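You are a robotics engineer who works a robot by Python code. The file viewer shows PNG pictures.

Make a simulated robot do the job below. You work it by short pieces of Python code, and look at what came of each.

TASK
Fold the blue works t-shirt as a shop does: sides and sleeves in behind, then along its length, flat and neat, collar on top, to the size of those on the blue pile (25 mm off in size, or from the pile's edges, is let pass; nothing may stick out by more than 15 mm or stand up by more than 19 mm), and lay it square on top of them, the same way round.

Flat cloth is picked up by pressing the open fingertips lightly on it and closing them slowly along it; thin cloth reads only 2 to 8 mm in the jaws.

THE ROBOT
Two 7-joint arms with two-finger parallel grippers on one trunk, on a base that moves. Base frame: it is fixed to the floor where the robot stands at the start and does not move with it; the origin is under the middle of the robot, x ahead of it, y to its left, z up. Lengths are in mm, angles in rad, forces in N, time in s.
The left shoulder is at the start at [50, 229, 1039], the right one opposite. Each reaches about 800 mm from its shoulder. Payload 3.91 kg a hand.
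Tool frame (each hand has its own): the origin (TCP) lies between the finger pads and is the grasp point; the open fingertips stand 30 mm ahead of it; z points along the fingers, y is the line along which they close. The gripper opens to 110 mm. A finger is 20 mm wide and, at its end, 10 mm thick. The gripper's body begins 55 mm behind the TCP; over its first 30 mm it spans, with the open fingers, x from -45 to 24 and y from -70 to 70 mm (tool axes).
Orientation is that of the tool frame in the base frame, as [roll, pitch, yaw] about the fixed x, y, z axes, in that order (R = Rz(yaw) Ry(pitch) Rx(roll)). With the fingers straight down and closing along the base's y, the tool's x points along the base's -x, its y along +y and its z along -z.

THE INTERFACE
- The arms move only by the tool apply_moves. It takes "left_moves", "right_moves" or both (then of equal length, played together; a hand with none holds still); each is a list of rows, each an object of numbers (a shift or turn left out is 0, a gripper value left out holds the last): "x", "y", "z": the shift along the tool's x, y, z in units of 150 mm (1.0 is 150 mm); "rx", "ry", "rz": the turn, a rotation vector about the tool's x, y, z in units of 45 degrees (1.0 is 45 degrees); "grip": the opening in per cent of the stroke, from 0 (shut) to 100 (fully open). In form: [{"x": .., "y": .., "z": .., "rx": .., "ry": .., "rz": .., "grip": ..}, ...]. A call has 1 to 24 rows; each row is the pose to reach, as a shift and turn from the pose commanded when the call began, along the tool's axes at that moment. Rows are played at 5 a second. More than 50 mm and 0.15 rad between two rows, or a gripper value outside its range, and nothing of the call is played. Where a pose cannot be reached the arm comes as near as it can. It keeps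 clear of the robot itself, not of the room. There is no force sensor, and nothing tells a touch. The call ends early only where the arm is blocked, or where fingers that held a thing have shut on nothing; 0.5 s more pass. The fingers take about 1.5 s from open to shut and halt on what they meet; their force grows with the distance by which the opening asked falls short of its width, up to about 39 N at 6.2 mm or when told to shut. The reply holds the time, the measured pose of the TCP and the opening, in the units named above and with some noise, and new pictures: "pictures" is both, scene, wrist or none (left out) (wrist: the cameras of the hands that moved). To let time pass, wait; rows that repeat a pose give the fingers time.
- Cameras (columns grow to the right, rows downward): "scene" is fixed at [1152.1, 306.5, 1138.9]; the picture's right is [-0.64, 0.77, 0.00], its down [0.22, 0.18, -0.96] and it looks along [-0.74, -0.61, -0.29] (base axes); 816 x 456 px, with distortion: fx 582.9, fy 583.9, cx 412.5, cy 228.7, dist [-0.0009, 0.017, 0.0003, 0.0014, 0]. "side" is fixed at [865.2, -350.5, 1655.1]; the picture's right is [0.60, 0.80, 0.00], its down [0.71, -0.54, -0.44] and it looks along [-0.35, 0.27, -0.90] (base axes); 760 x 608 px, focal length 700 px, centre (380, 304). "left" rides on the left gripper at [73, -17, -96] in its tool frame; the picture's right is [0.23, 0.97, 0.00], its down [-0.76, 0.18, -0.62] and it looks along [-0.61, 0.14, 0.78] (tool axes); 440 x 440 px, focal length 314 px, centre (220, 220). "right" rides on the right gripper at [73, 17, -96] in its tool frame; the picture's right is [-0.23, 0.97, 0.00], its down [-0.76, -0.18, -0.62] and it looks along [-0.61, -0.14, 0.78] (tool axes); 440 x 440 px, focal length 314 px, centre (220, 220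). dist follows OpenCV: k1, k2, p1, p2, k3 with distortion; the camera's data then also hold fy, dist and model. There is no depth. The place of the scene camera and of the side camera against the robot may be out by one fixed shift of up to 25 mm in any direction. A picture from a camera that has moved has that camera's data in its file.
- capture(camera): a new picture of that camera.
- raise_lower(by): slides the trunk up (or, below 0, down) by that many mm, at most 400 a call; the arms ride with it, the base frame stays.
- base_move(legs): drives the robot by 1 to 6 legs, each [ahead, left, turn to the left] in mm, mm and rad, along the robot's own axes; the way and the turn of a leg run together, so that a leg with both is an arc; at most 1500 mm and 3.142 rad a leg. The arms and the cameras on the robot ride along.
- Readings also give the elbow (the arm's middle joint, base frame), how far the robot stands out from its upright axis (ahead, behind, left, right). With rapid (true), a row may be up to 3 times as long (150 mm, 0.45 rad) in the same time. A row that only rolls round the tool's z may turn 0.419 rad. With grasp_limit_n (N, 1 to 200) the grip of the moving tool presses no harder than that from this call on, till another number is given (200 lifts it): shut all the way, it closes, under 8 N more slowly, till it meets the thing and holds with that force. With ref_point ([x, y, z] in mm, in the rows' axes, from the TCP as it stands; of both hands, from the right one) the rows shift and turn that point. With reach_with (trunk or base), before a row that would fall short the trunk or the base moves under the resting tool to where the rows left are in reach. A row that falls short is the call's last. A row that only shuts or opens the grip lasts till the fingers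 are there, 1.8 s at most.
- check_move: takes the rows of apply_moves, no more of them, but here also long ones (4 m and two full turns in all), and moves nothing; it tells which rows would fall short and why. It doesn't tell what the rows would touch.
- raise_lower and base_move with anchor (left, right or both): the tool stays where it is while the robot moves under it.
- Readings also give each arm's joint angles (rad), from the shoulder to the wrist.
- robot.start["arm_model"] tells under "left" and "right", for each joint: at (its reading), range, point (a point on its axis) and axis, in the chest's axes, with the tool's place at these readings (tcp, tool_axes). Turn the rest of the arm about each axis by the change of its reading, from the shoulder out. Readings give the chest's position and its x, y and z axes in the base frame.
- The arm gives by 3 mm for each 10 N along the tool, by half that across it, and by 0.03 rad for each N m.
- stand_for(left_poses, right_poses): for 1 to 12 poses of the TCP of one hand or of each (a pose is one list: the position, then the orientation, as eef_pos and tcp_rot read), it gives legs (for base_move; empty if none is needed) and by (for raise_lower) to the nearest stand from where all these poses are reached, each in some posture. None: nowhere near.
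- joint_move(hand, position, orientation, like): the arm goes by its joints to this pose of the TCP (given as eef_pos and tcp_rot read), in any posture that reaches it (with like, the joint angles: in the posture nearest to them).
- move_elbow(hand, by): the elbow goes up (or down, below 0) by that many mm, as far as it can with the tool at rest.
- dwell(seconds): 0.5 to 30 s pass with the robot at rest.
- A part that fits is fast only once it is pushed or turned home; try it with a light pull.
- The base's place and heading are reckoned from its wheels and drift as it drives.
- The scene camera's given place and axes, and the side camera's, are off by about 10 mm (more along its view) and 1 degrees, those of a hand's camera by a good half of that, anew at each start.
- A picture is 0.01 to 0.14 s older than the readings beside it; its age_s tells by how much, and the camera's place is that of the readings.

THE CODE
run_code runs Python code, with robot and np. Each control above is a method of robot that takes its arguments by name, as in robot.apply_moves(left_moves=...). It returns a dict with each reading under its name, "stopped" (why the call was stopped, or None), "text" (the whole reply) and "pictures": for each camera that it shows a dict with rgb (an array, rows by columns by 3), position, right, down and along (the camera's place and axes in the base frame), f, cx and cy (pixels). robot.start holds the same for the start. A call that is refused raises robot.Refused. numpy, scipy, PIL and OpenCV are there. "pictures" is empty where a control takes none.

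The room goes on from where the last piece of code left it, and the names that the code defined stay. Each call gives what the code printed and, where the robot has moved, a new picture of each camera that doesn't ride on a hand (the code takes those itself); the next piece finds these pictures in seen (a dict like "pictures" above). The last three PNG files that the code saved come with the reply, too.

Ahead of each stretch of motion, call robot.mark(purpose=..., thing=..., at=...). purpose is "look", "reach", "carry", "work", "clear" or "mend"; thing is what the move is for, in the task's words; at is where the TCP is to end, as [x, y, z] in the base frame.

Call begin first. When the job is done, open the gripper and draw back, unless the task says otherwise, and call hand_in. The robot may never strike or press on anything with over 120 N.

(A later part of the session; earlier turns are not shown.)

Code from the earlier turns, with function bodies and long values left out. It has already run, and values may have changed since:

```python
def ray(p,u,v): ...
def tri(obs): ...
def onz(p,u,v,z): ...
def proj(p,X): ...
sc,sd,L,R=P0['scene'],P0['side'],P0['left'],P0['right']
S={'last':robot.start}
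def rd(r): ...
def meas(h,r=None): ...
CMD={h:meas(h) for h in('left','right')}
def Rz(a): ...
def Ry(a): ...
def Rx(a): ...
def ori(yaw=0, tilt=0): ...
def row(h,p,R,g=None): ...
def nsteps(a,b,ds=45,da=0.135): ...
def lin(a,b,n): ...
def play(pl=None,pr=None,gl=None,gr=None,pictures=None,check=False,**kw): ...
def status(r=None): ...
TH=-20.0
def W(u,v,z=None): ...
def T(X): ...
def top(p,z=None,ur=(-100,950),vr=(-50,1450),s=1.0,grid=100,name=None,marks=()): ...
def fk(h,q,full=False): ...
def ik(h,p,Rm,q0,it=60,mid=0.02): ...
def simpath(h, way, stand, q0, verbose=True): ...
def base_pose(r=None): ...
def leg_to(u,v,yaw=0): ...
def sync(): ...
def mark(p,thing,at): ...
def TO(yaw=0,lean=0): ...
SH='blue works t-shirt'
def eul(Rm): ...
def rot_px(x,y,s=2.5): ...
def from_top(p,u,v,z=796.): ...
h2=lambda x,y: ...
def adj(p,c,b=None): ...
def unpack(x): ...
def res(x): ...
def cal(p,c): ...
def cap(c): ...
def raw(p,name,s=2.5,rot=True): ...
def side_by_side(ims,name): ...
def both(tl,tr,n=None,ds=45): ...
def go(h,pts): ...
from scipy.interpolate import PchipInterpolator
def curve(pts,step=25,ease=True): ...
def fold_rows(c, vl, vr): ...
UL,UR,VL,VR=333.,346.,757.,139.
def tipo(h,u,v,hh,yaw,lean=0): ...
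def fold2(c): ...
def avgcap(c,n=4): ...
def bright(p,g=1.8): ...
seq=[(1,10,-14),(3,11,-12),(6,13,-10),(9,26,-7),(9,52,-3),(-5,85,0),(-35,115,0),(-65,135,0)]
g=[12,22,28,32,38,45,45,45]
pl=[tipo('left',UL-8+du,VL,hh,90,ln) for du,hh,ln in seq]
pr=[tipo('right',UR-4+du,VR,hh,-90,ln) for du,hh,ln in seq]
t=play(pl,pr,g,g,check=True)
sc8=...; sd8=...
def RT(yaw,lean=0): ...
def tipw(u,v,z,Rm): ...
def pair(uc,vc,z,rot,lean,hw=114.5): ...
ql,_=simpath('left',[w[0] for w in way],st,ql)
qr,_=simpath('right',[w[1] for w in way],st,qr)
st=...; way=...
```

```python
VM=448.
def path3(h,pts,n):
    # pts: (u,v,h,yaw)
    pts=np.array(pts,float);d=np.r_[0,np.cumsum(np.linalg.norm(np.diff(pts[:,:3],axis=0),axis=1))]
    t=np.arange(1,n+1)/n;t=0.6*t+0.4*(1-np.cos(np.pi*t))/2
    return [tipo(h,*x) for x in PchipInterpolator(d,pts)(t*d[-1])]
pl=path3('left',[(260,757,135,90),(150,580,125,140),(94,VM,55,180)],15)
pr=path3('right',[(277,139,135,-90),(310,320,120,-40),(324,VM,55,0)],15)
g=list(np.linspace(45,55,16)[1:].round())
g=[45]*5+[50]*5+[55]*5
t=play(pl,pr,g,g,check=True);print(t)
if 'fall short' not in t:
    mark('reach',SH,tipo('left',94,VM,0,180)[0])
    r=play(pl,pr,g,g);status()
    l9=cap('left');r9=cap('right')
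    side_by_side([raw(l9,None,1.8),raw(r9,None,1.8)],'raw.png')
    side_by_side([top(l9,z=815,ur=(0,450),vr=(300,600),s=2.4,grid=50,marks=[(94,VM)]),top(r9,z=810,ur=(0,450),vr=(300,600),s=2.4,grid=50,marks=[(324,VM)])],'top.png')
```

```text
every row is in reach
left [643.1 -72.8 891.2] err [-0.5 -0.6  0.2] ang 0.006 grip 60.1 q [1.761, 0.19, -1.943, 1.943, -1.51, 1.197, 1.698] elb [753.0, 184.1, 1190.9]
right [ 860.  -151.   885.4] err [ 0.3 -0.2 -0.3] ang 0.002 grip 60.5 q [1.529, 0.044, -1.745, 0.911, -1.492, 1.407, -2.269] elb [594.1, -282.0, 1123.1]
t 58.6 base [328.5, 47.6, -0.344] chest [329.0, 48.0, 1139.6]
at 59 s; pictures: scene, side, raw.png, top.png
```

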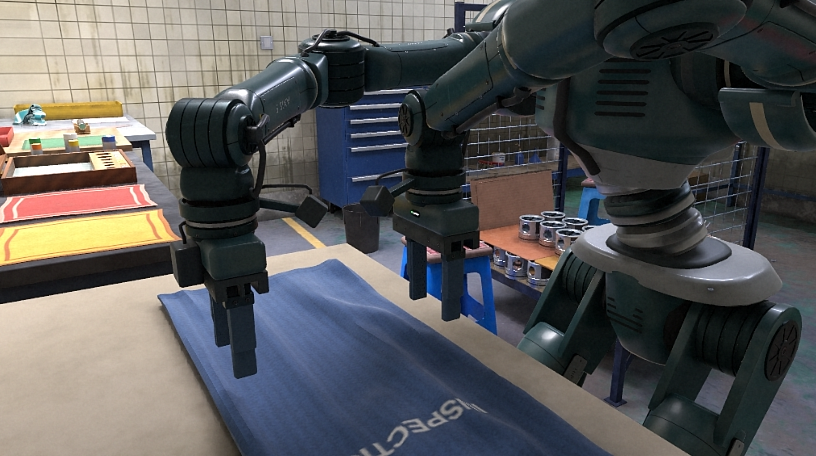

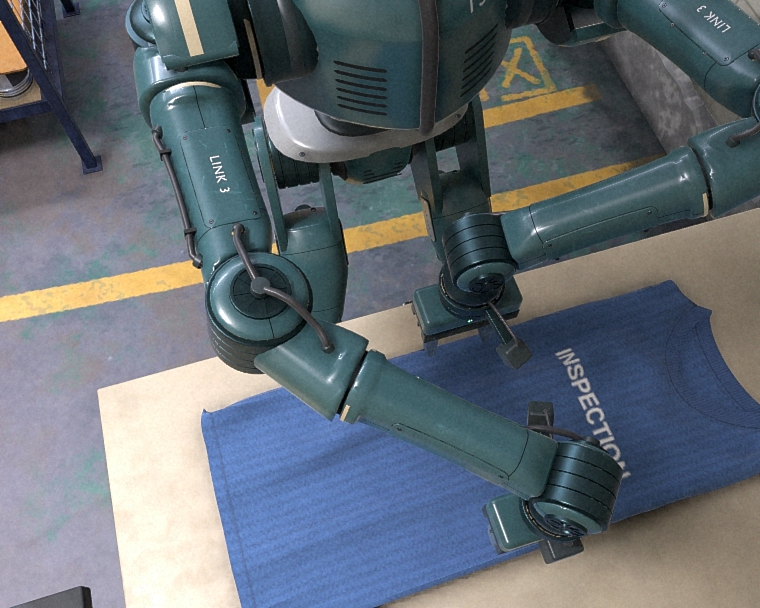

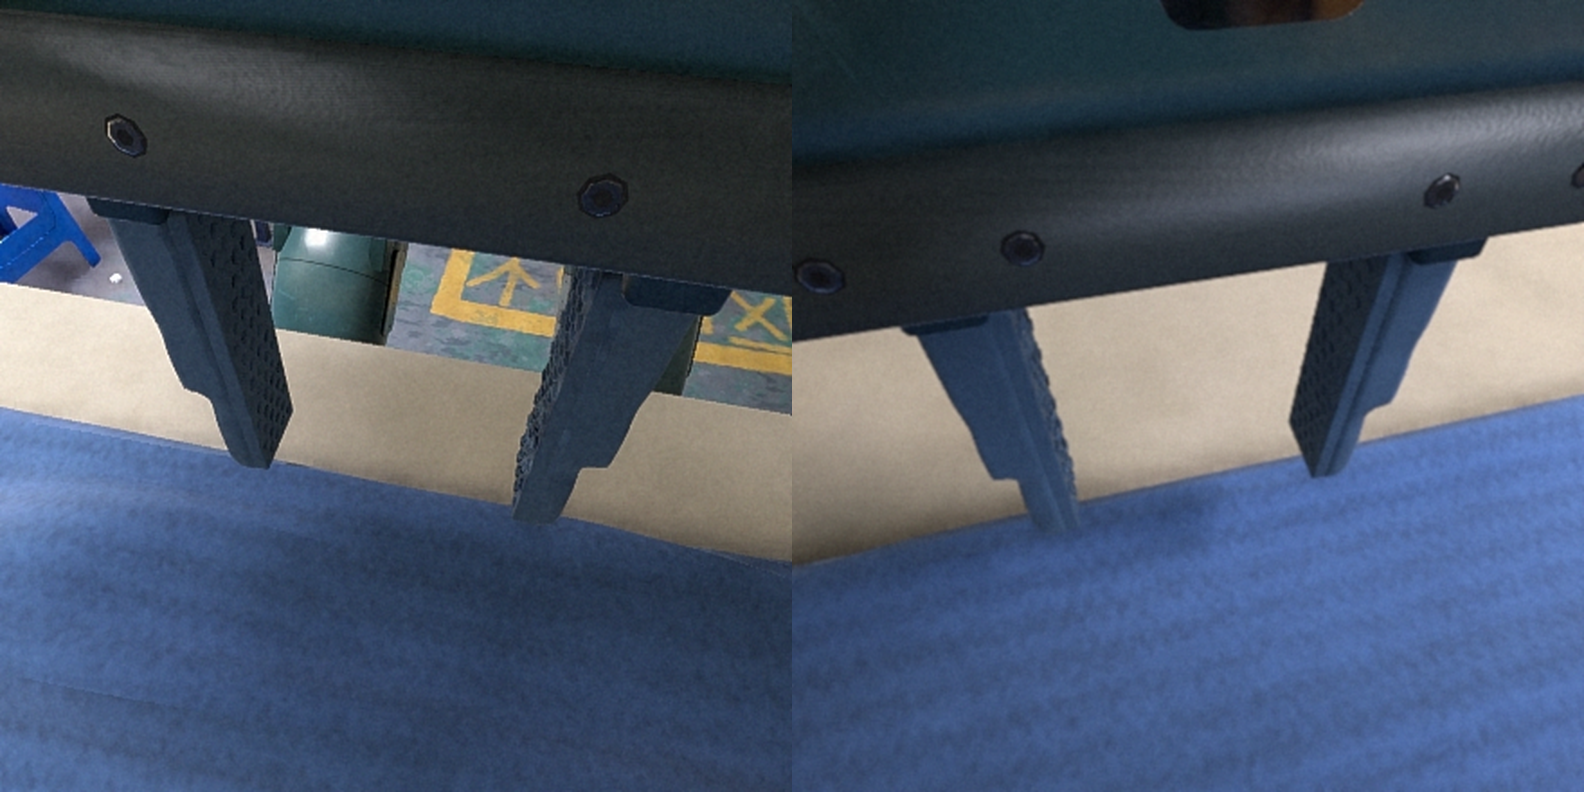

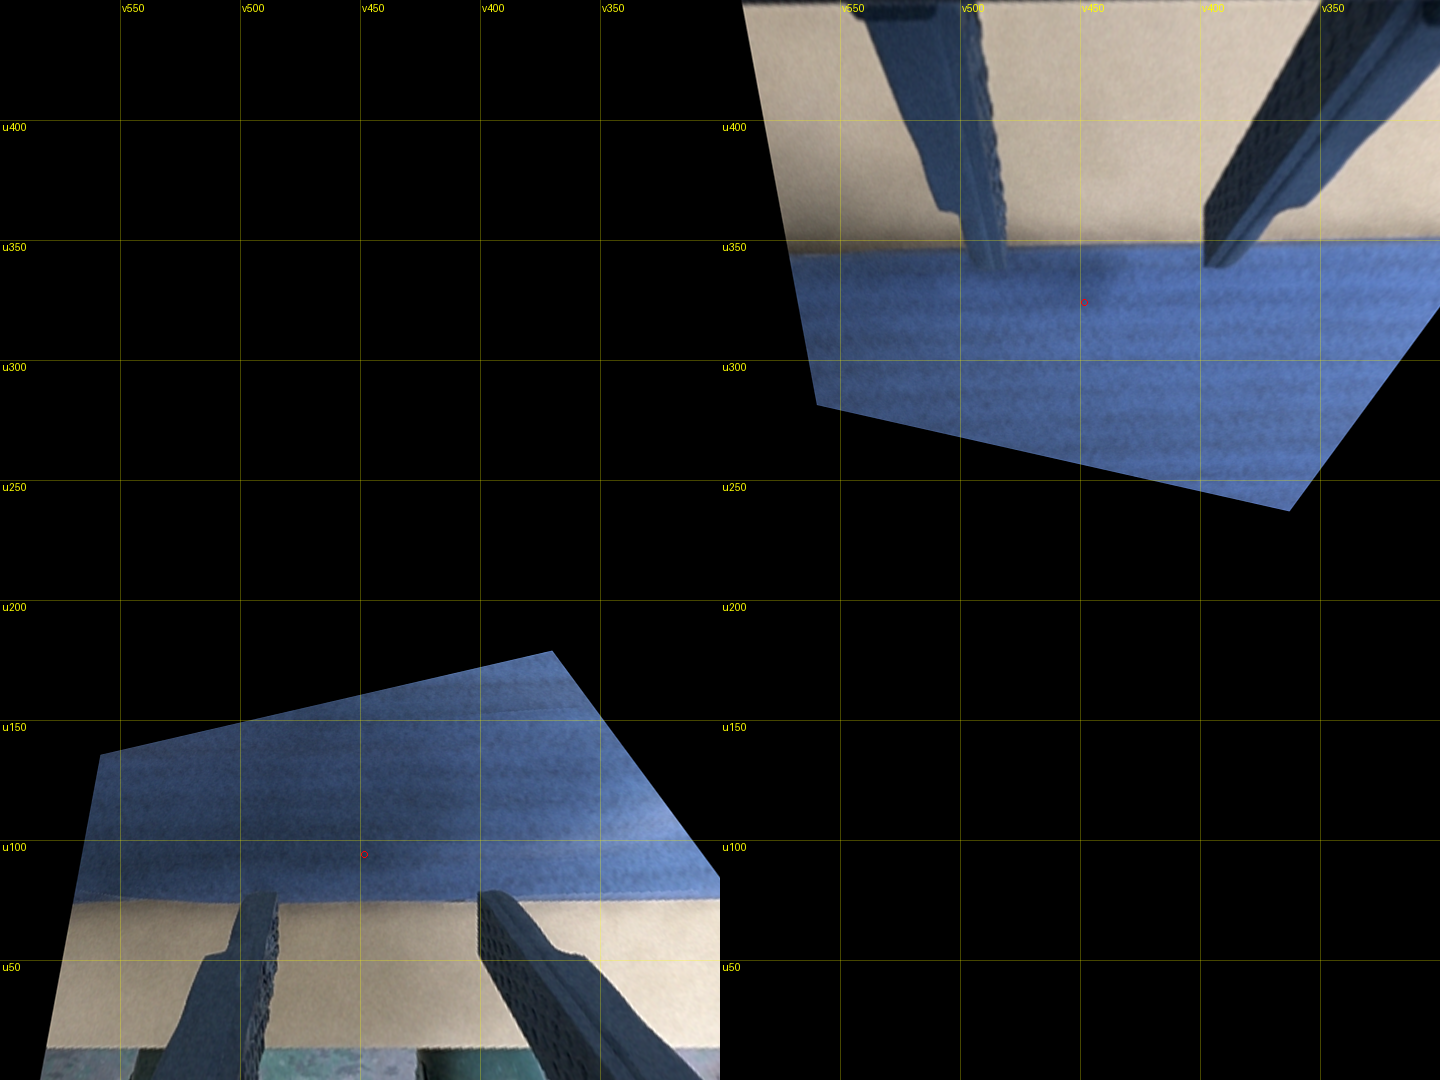

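```python
UA,UB=97.,325.
hs=[36,20,10,4,0,-2]
pl=[tipo('left',UA,VM,hh,180) for hh in hs];pr=[tipo('right',UB,VM,hh,0) for hh in hs]
r=play(pl,pr);status()
l9=cap('left');r9=cap('right')
side_by_side([raw(l9,None,1.8),raw(r9,None,1.8)],'raw.png')
```

```text
left [646.  -73.8 837.1] err [-0.4 -0.6  3.1] ang 0.007 grip 60.1 q [1.655, 0.159, -2.026, 1.881, -1.63, 1.129, 1.71] elb [754.0, 173.8, 1156.9]
right [ 861.5 -151.2  832.4] err [ 0.9 -0.   3.7] ang 0.002 grip 60.5 q [1.435, 0.005, -1.777, 0.822, -1.531, 1.325, -2.307] elb [595.1, -269.9, 1094.0]
t 60.1 base [328.5, 47.6, -0.344] chest [328.5, 48.6, 1140.1]
at 60 s; pictures: scene, side, raw.png
```

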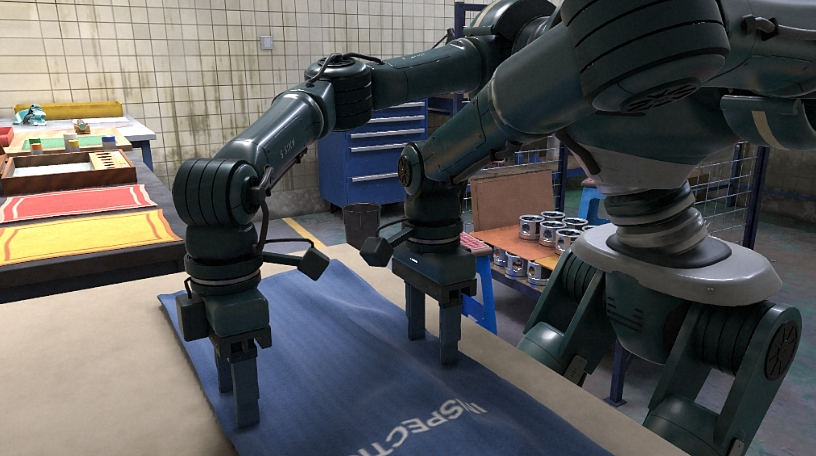

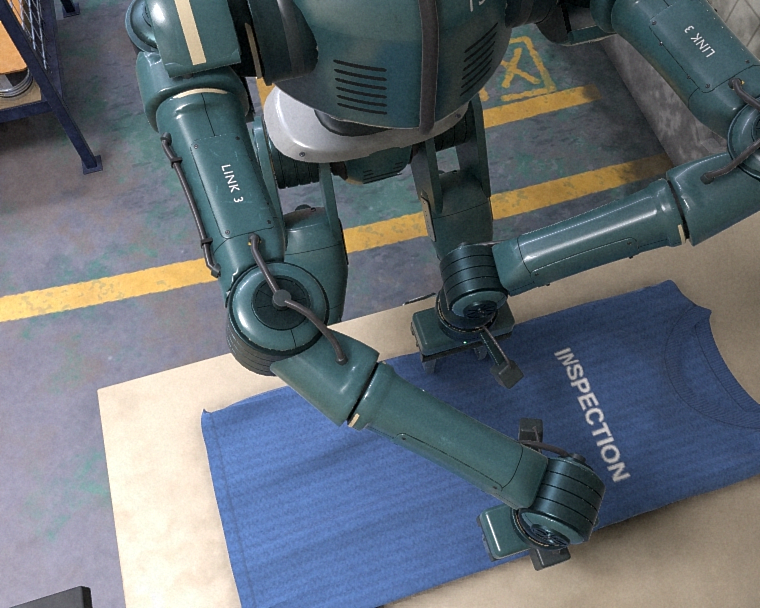

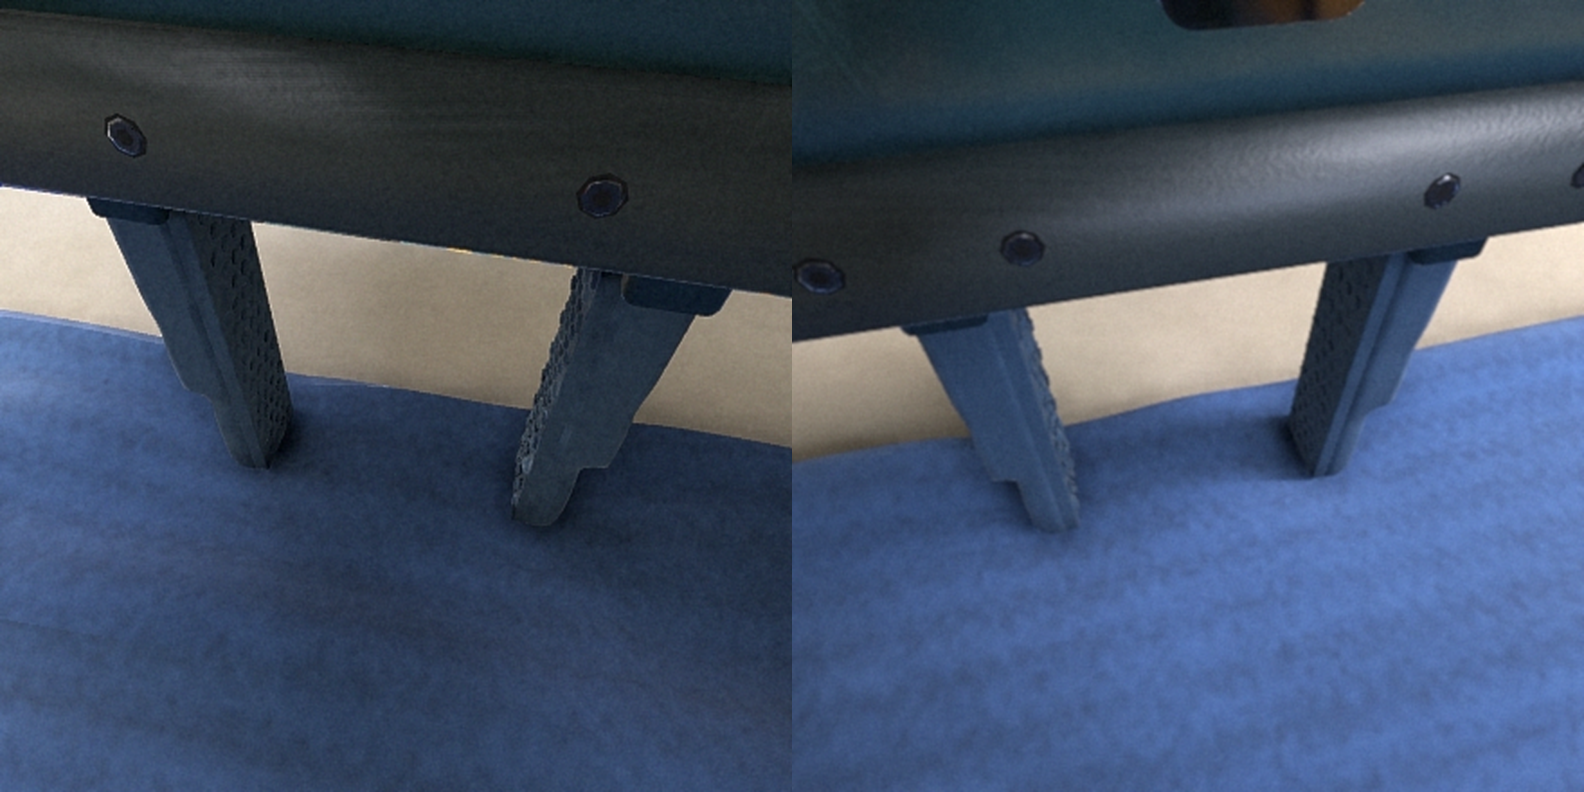

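```python
ws=[56,52,48,44,40,36,32,28,24,20,16,0,0]
g=[w/1.1 for w in ws]
pl=[tipo('left',UA,VM,-2-0.02*i,180) for i in range(len(ws))];pr=[tipo('right',UB,VM,-1.5-0.02*i,0) for i in range(len(ws))]
mark('work',SH,pl[-1][0])
r=play(pl,pr,g,g);status()
l9=cap('left');r9=cap('right')
side_by_side([raw(bright(l9,1.5),None,1.8),raw(bright(r9,1.5),None,1.8)],'raw.png')
```

```text
left [646.1 -74.3 837.3] err [-0.3 -1.1  3.5] ang 0.004 grip 7.4 q [1.655, 0.161, -2.023, 1.88, -1.628, 1.129, 1.7] elb [754.0, 174.1, 1156.0]
right [ 861.  -151.7  832.8] err [ 0.4 -0.5  3.8] ang 0.009 grip 8.6 q [1.436, 0.014, -1.778, 0.841, -1.536, 1.319, -2.297] elb [594.2, -272.1, 1094.1]
t 69.9 base [328.5, 47.6, -0.344] chest [328.4, 48.5, 1139.9]
at 70 s; pictures: scene, side, raw.png
```

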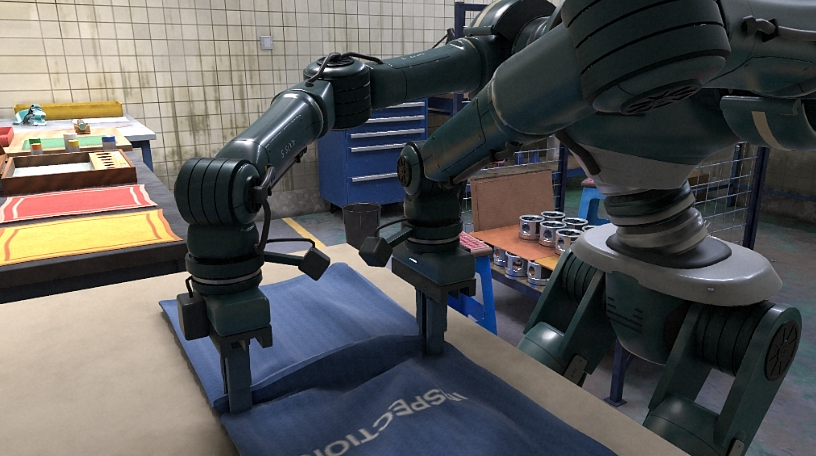

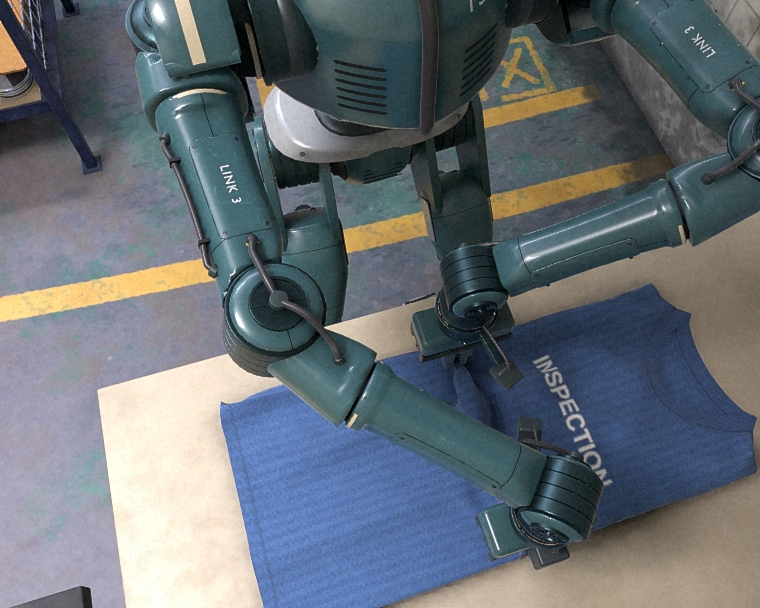

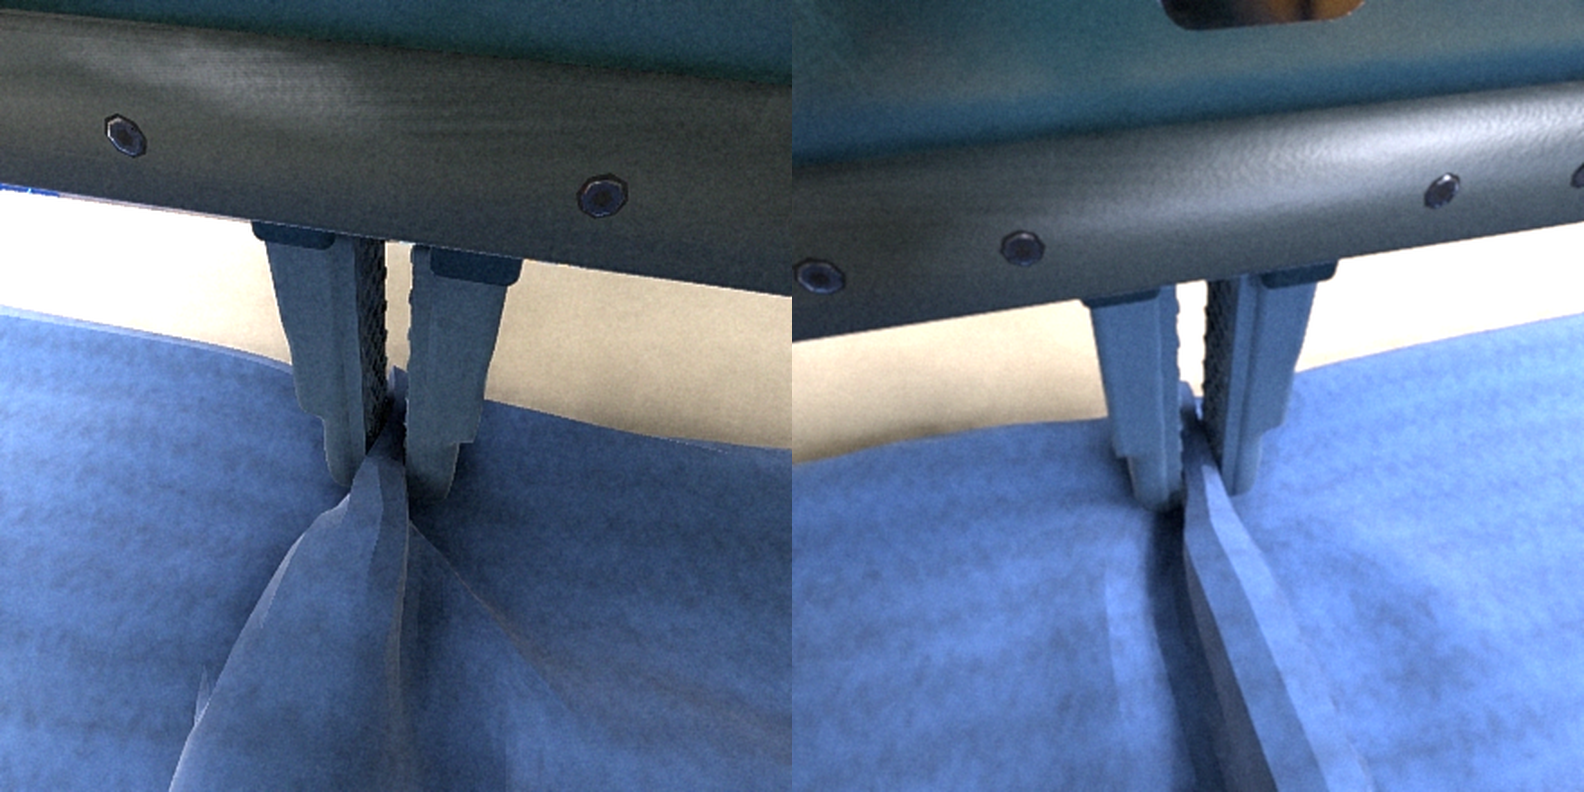

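```python
mark('work',SH,tipo('left',UA,VM+30,385,180)[0])
n=14;t=np.arange(1,n+1)/n;t=0.5*t+0.5*(1-np.cos(np.pi*t))/2
pl=[tipo('left',UA-2*min(1,3*x),VM+30*x,-2+252*x,180) for x in t];pr=[tipo('right',UB+2*min(1,3*x),VM+30*x,-2+252*x,0) for x in t]
c=play(pl,pr,check=True);print(c)
if 'fall short' not in c:
    r=play(pl,pr);status()
    sc9=r and cap('scene');raw(bright(sc9,1.6),'sc_a.png',1.6,False)
    z0=S['last']['chest position'][2]
    r=rd(robot.raise_lower(by=135));print(r['stopped'])
    sync();status()
    l9=cap('left');r9=cap('right')
    side_by_side([raw(bright(l9,1.5),None,1.8),raw(bright(r9,1.5),None,1.8)],'raw.png')
    raw(bright(cap('scene'),1.6),'sc.png',2,False)
```

```text
every row is in reach
left [ 654.7  -44.7 1086.4] err [-0.1 -0.4  0.4] ang 0.004 grip 7.0 q [2.08, 0.363, -1.639, 1.927, -1.08, 1.518, 1.527] elb [727.9, 247.2, 1282.9]
right [ 872.7 -123.  1080.6] err [-0.1  0.7 -0.1] ang 0.006 grip 8.6 q [1.829, -0.108, -1.597, 0.665, -1.372, 1.733, -2.349] elb [597.0, -233.1, 1216.9]
t 73.1 base [328.5, 47.6, -0.344] chest [329.3, 48.5, 1139.3]
None
left [ 654.9  -44.8 1220. ] err [0. 0. 0.] ang 0.0 grip 7.0 q [2.084, 0.361, -1.644, 1.927, -1.079, 1.515, 1.525] elb [728.1, 247.1, 1416.9]
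right [ 873.7 -123.8 1214. ] err [0. 0. 0.] ang 0.0 grip 8.6 q [1.845, -0.113, -1.644, 0.653, -1.325, 1.719, -2.36] elb [596.0, -230.9, 1354.1]
t 76.3 base [328.5, 47.6, -0.344] chest [329.5, 48.4, 1272.8]
at 77 s; pictures: scene, side, sc_a.png, raw.png, sc.png
```

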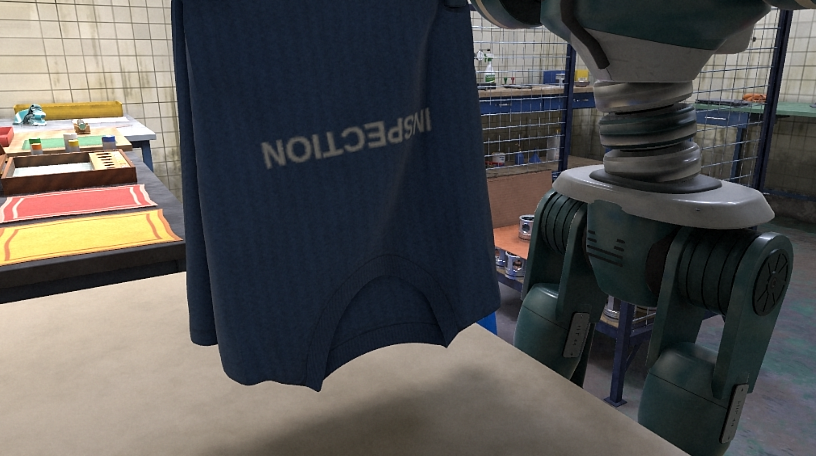

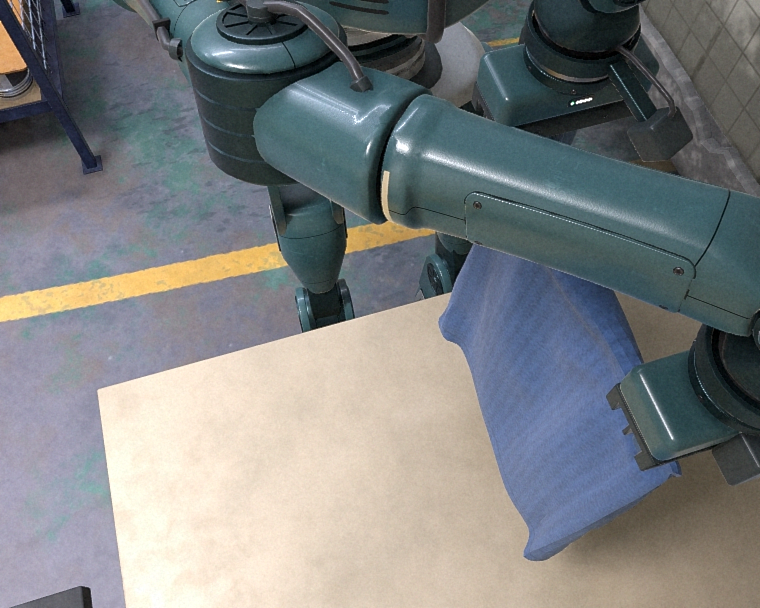

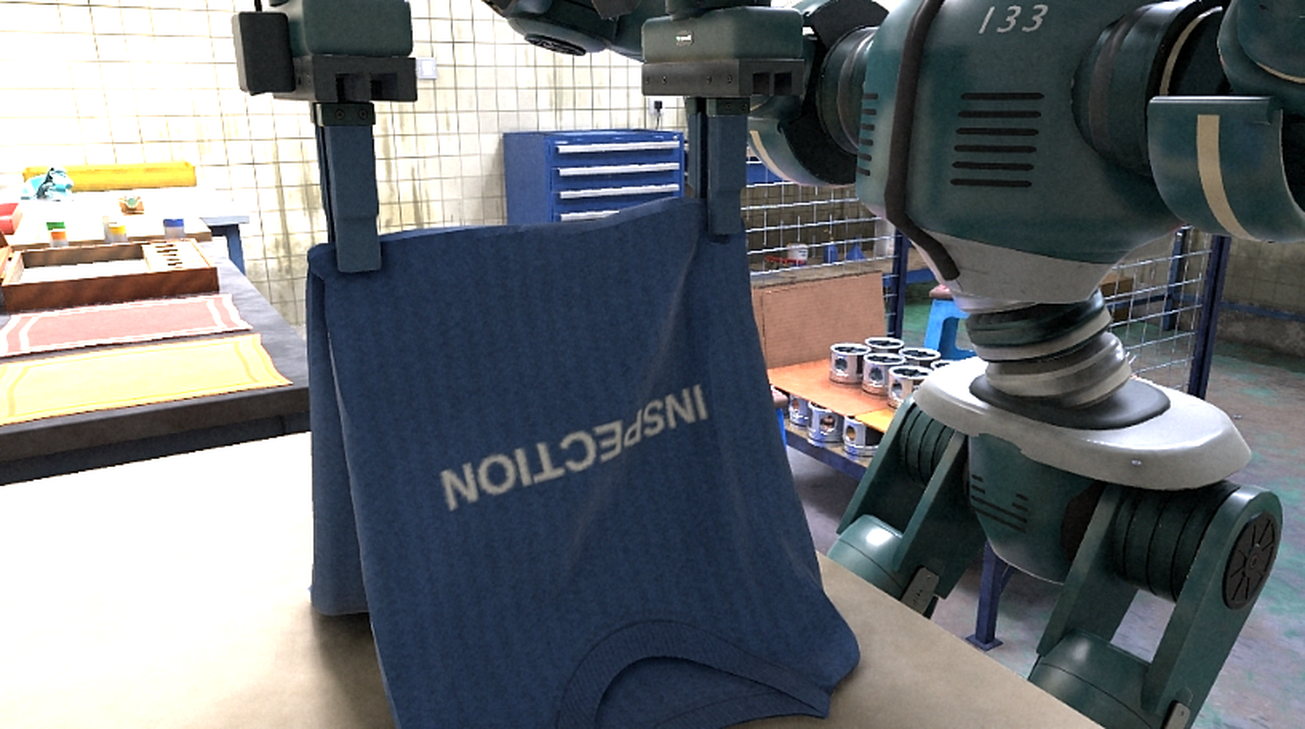

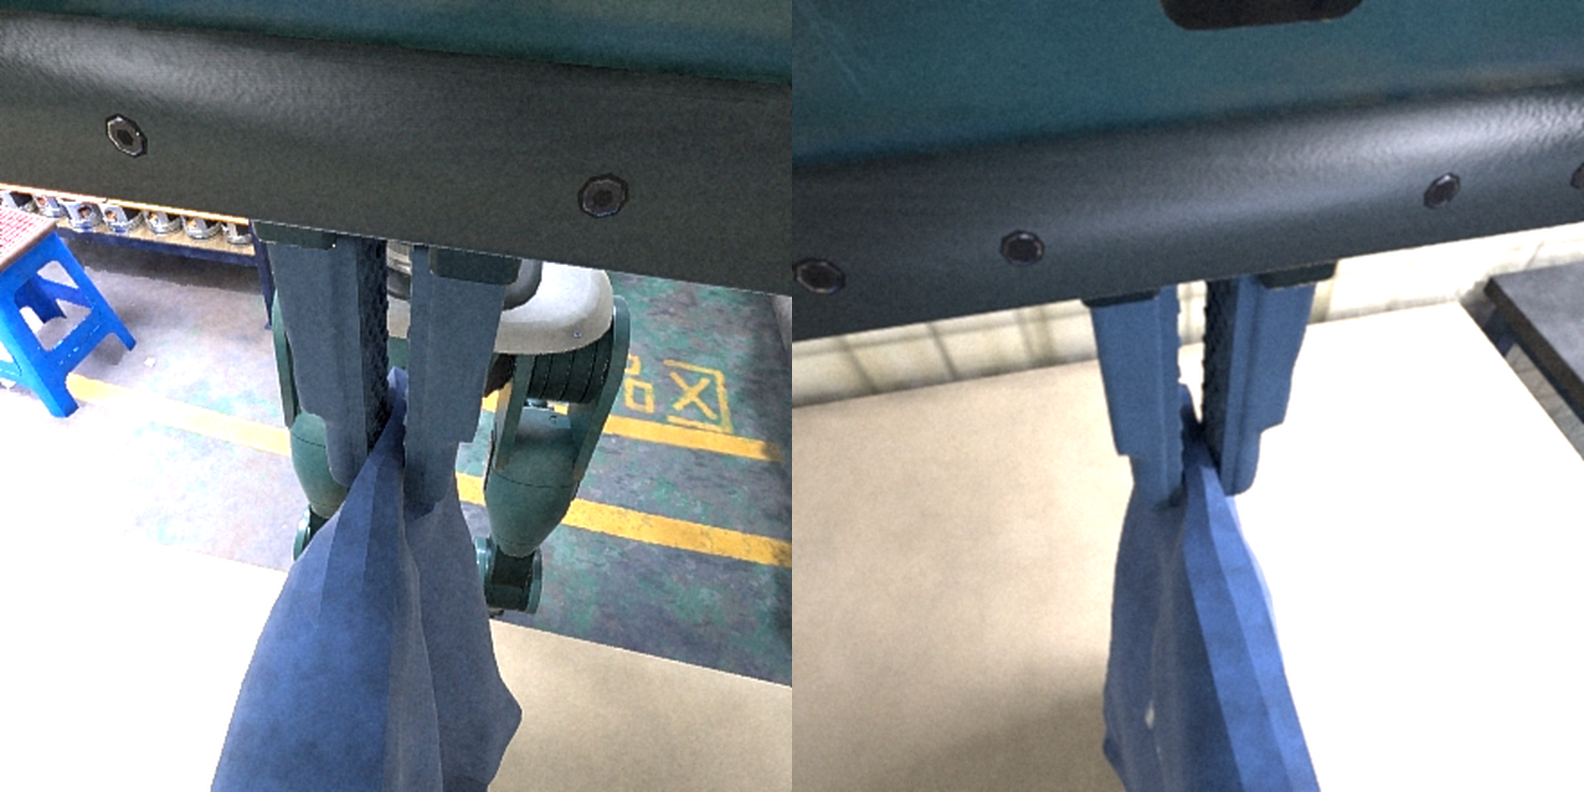

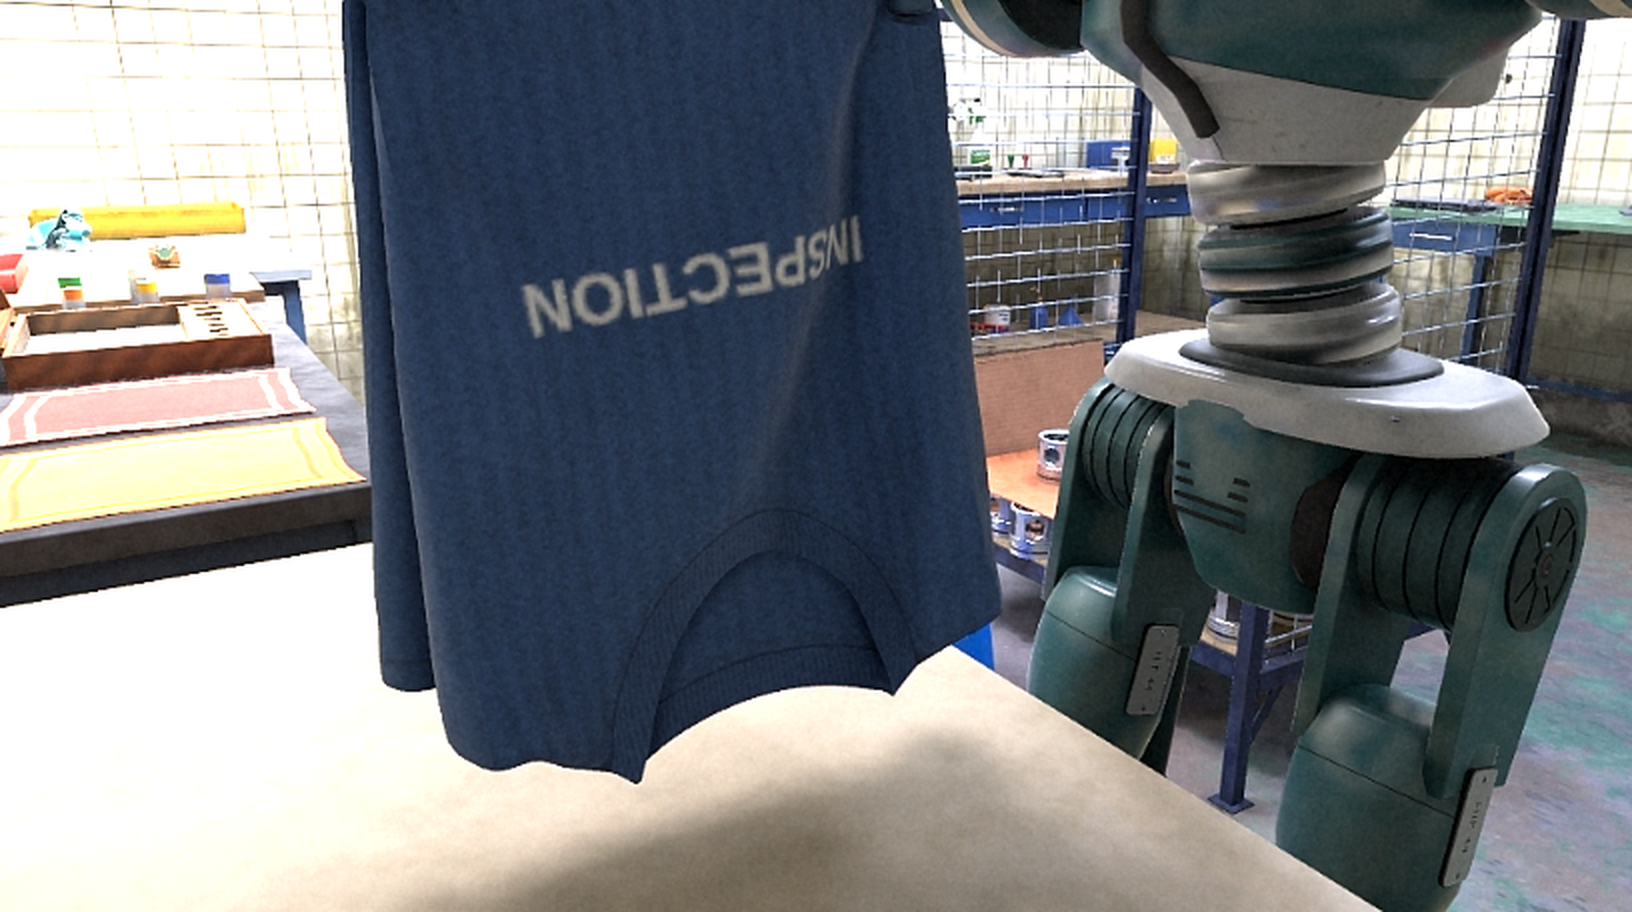

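```python
def pairW(uc,vc,z,rot,lean,hw,dz=2.8):
    d=Rz(rot)@np.array([hw,0,0]);out=[]
    for sg,yw in((-1,180),(1,0)):
        Rm=Rz(TH)@Rz(rot)@Rx(lean)@ori(yw);tip=W(uc+sg*d[0],vc+sg*d[1],z-sg*dz)
        out.append((tip-30*Rm[:,2],Rm))
    return out
for h in CMD: print(T(CMD[h][0]))
key=np.array([(211.4,478,1187,0,0,116.4),(220,480,1208,-45,5,118),(255,500,1228,-96,18,119)])
n=22;t=np.arange(1,n+1)/n;t=0.45*t+0.55*(1-np.cos(np.pi*t))/2
ks=PchipInterpolator([0,.47,1],key)(t);PP=[pairW(*k) for k in ks]
pl=[p[0] for p in PP];pr=[p[1] for p in PP]
c=play(pl,pr,check=True);print(c)
if 'fall short' not in c:
    mark('carry',SH,W(270,1134,900))
    r=play(pl,pr);status()
    l9=cap('left');r9=cap('right')
    side_by_side([raw(bright(l9,1.5),None,1.8),raw(bright(r9,1.5),None,1.8)],'raw.png')
    raw(bright(cap('scene'),1.8),'sc.png',2,False)
```

```text
[  95.3  477.6 1220. ]
[ 327.9  478.2 1214. ]
every row is in reach
left [ 856.2   32.6 1260.9] err [-0.3 -0.1  1.6] ang 0.003 grip 7.0 q [1.927, 0.691, -1.508, 1.705, -1.51, 1.627, -0.658] elb [735.8, 340.1, 1362.9]
right [ 751.4 -180.3 1255.1] err [-0.7  1.   1.4] ang 0.006 grip 7.8 q [2.103, 0.442, -1.716, 1.702, -1.389, 1.534, -0.22] elb [497.0, -376.1, 1418.1]
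t 82.1 base [328.5, 47.6, -0.344] chest [329.2, 48.2, 1273.7]
at 83 s; pictures: scene, side, raw.png, sc.png
```

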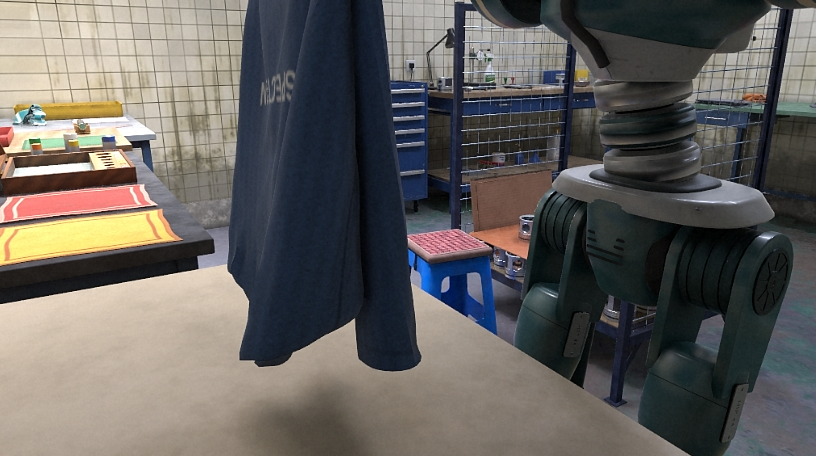

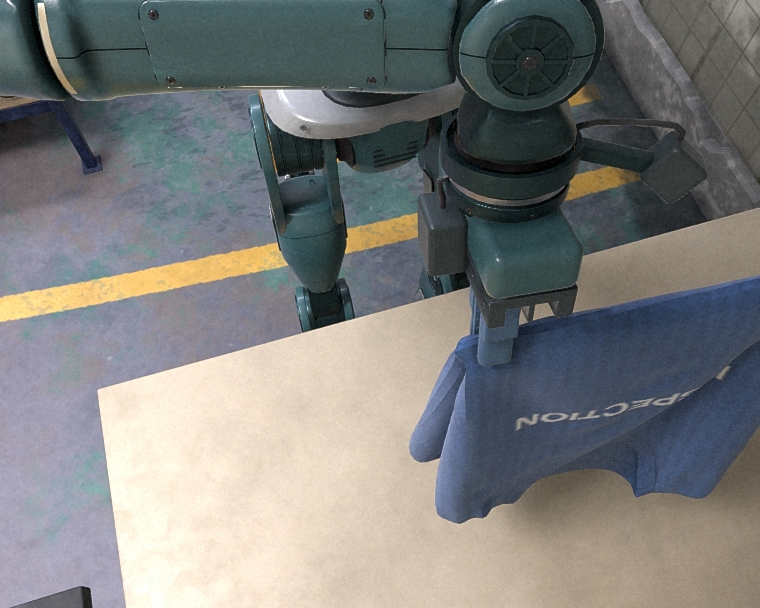

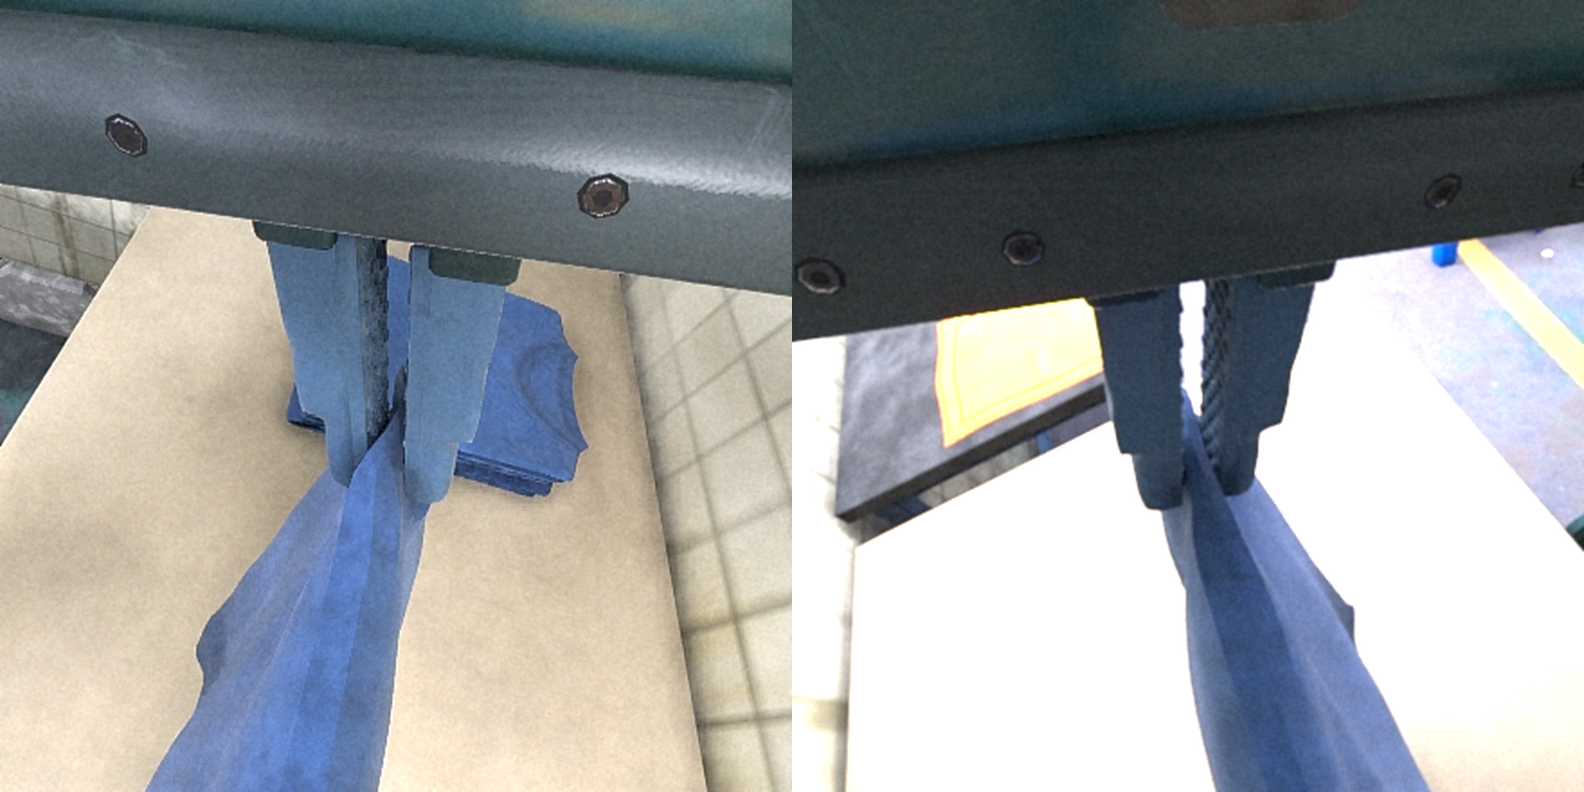

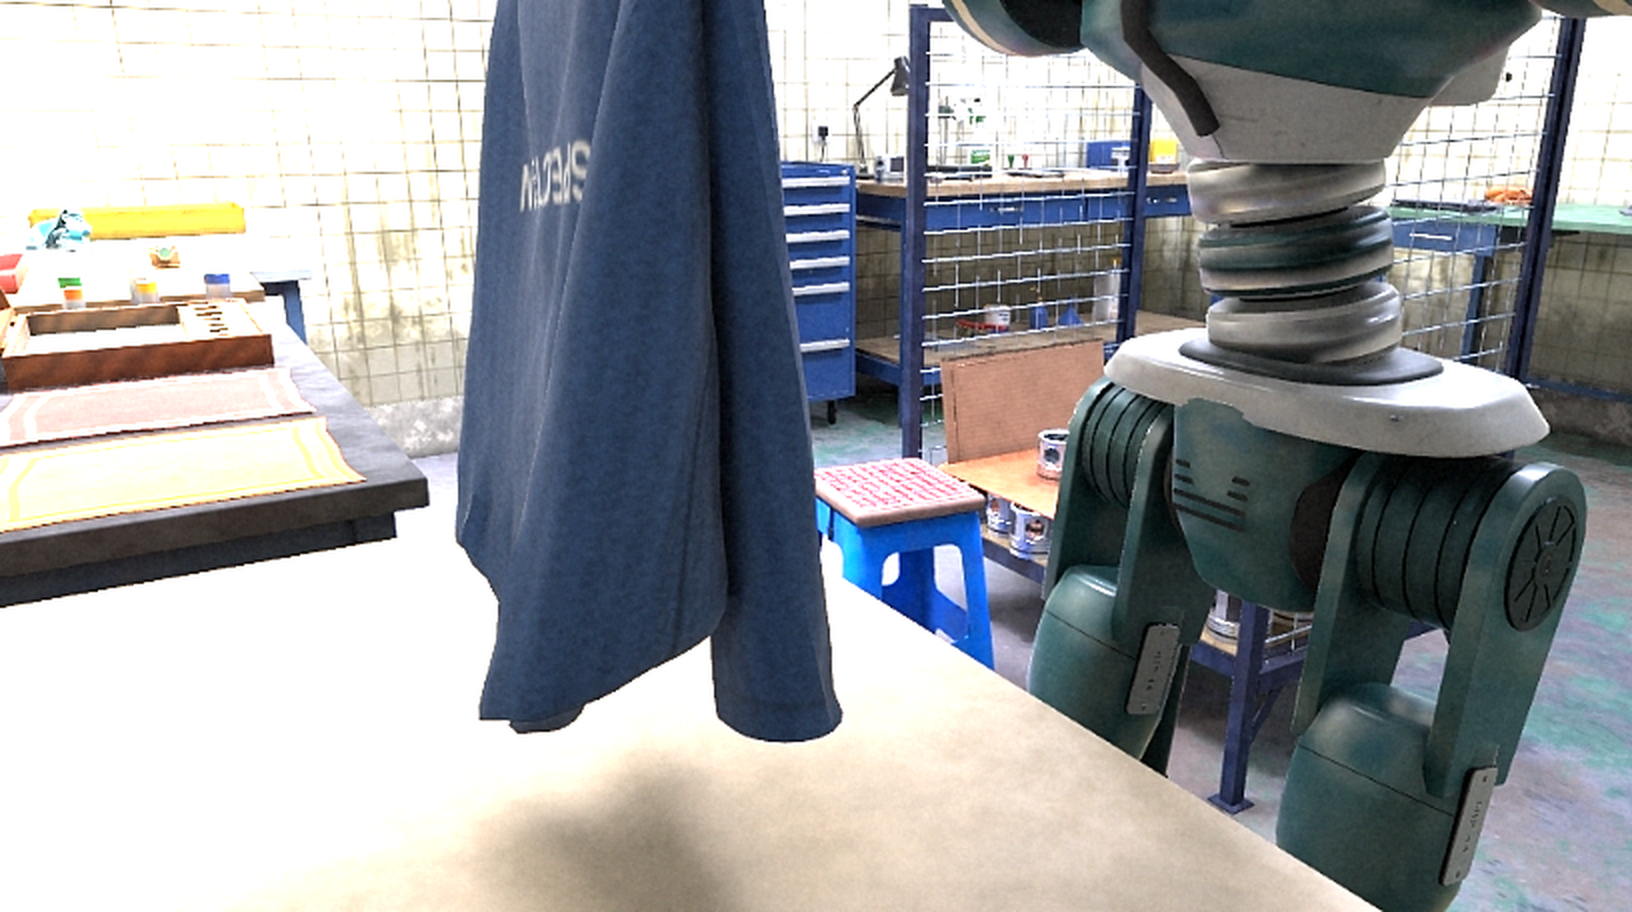

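```python
print('crate',T(onz(sd,330,38,0)))
lg=leg_to(-205,890,6);print(lg)
r=rd(robot.base_move(legs=[lg]));print(r['stopped']);sync();status()
print(T(np.r_[base_pose()[:2],0]),np.degrees(base_pose()[2])-TH)
for h in CMD: print(T(CMD[h][0]),T(r[h+'_elbow']))
l10=avgcap('left');r10=avgcap('right')
side_by_side([raw(bright(l10,1.3),None,1.8),raw(bright(r10,1.3),None,1.8)],'raw.png')
side_by_side([top(l10,z=857,ur=(150,750),vr=(850,1250),s=1.8,grid=50),top(r10,z=852,ur=(150,750),vr=(750,1150),s=1.8,grid=50)],'top.png')
```

```text
crate [-1356.8   634.9     0. ]
[61.97490461375788, 434.6461882456324, 0.09965390472079383]
None
left [1035.   487.3 1260.9] err [0. 0. 0.] ang 0.0 grip 7.0 q [1.925, 0.691, -1.506, 1.703, -1.508, 1.627, -0.668] elb [884.0, 780.9, 1361.9]
right [ 952.2  264.8 1255.5] err [0. 0. 0.] ang 0.0 grip 7.8 q [2.101, 0.443, -1.714, 1.7, -1.388, 1.534, -0.225] elb [719.0, 43.8, 1417.0]
t 87.8 base [506.6, 446.3, -0.24] chest [509.0, 449.4, 1273.8]
[-212.   888.4    0. ] 6.249012916860243
[ 270.5 1107.6 1260.9] [  28.2 1331.9 1361.9]
[ 268.8  870.2 1255.5] [ 125.2  582.8 1417. ]
at 89 s; pictures: scene, side, raw.png, top.png
```

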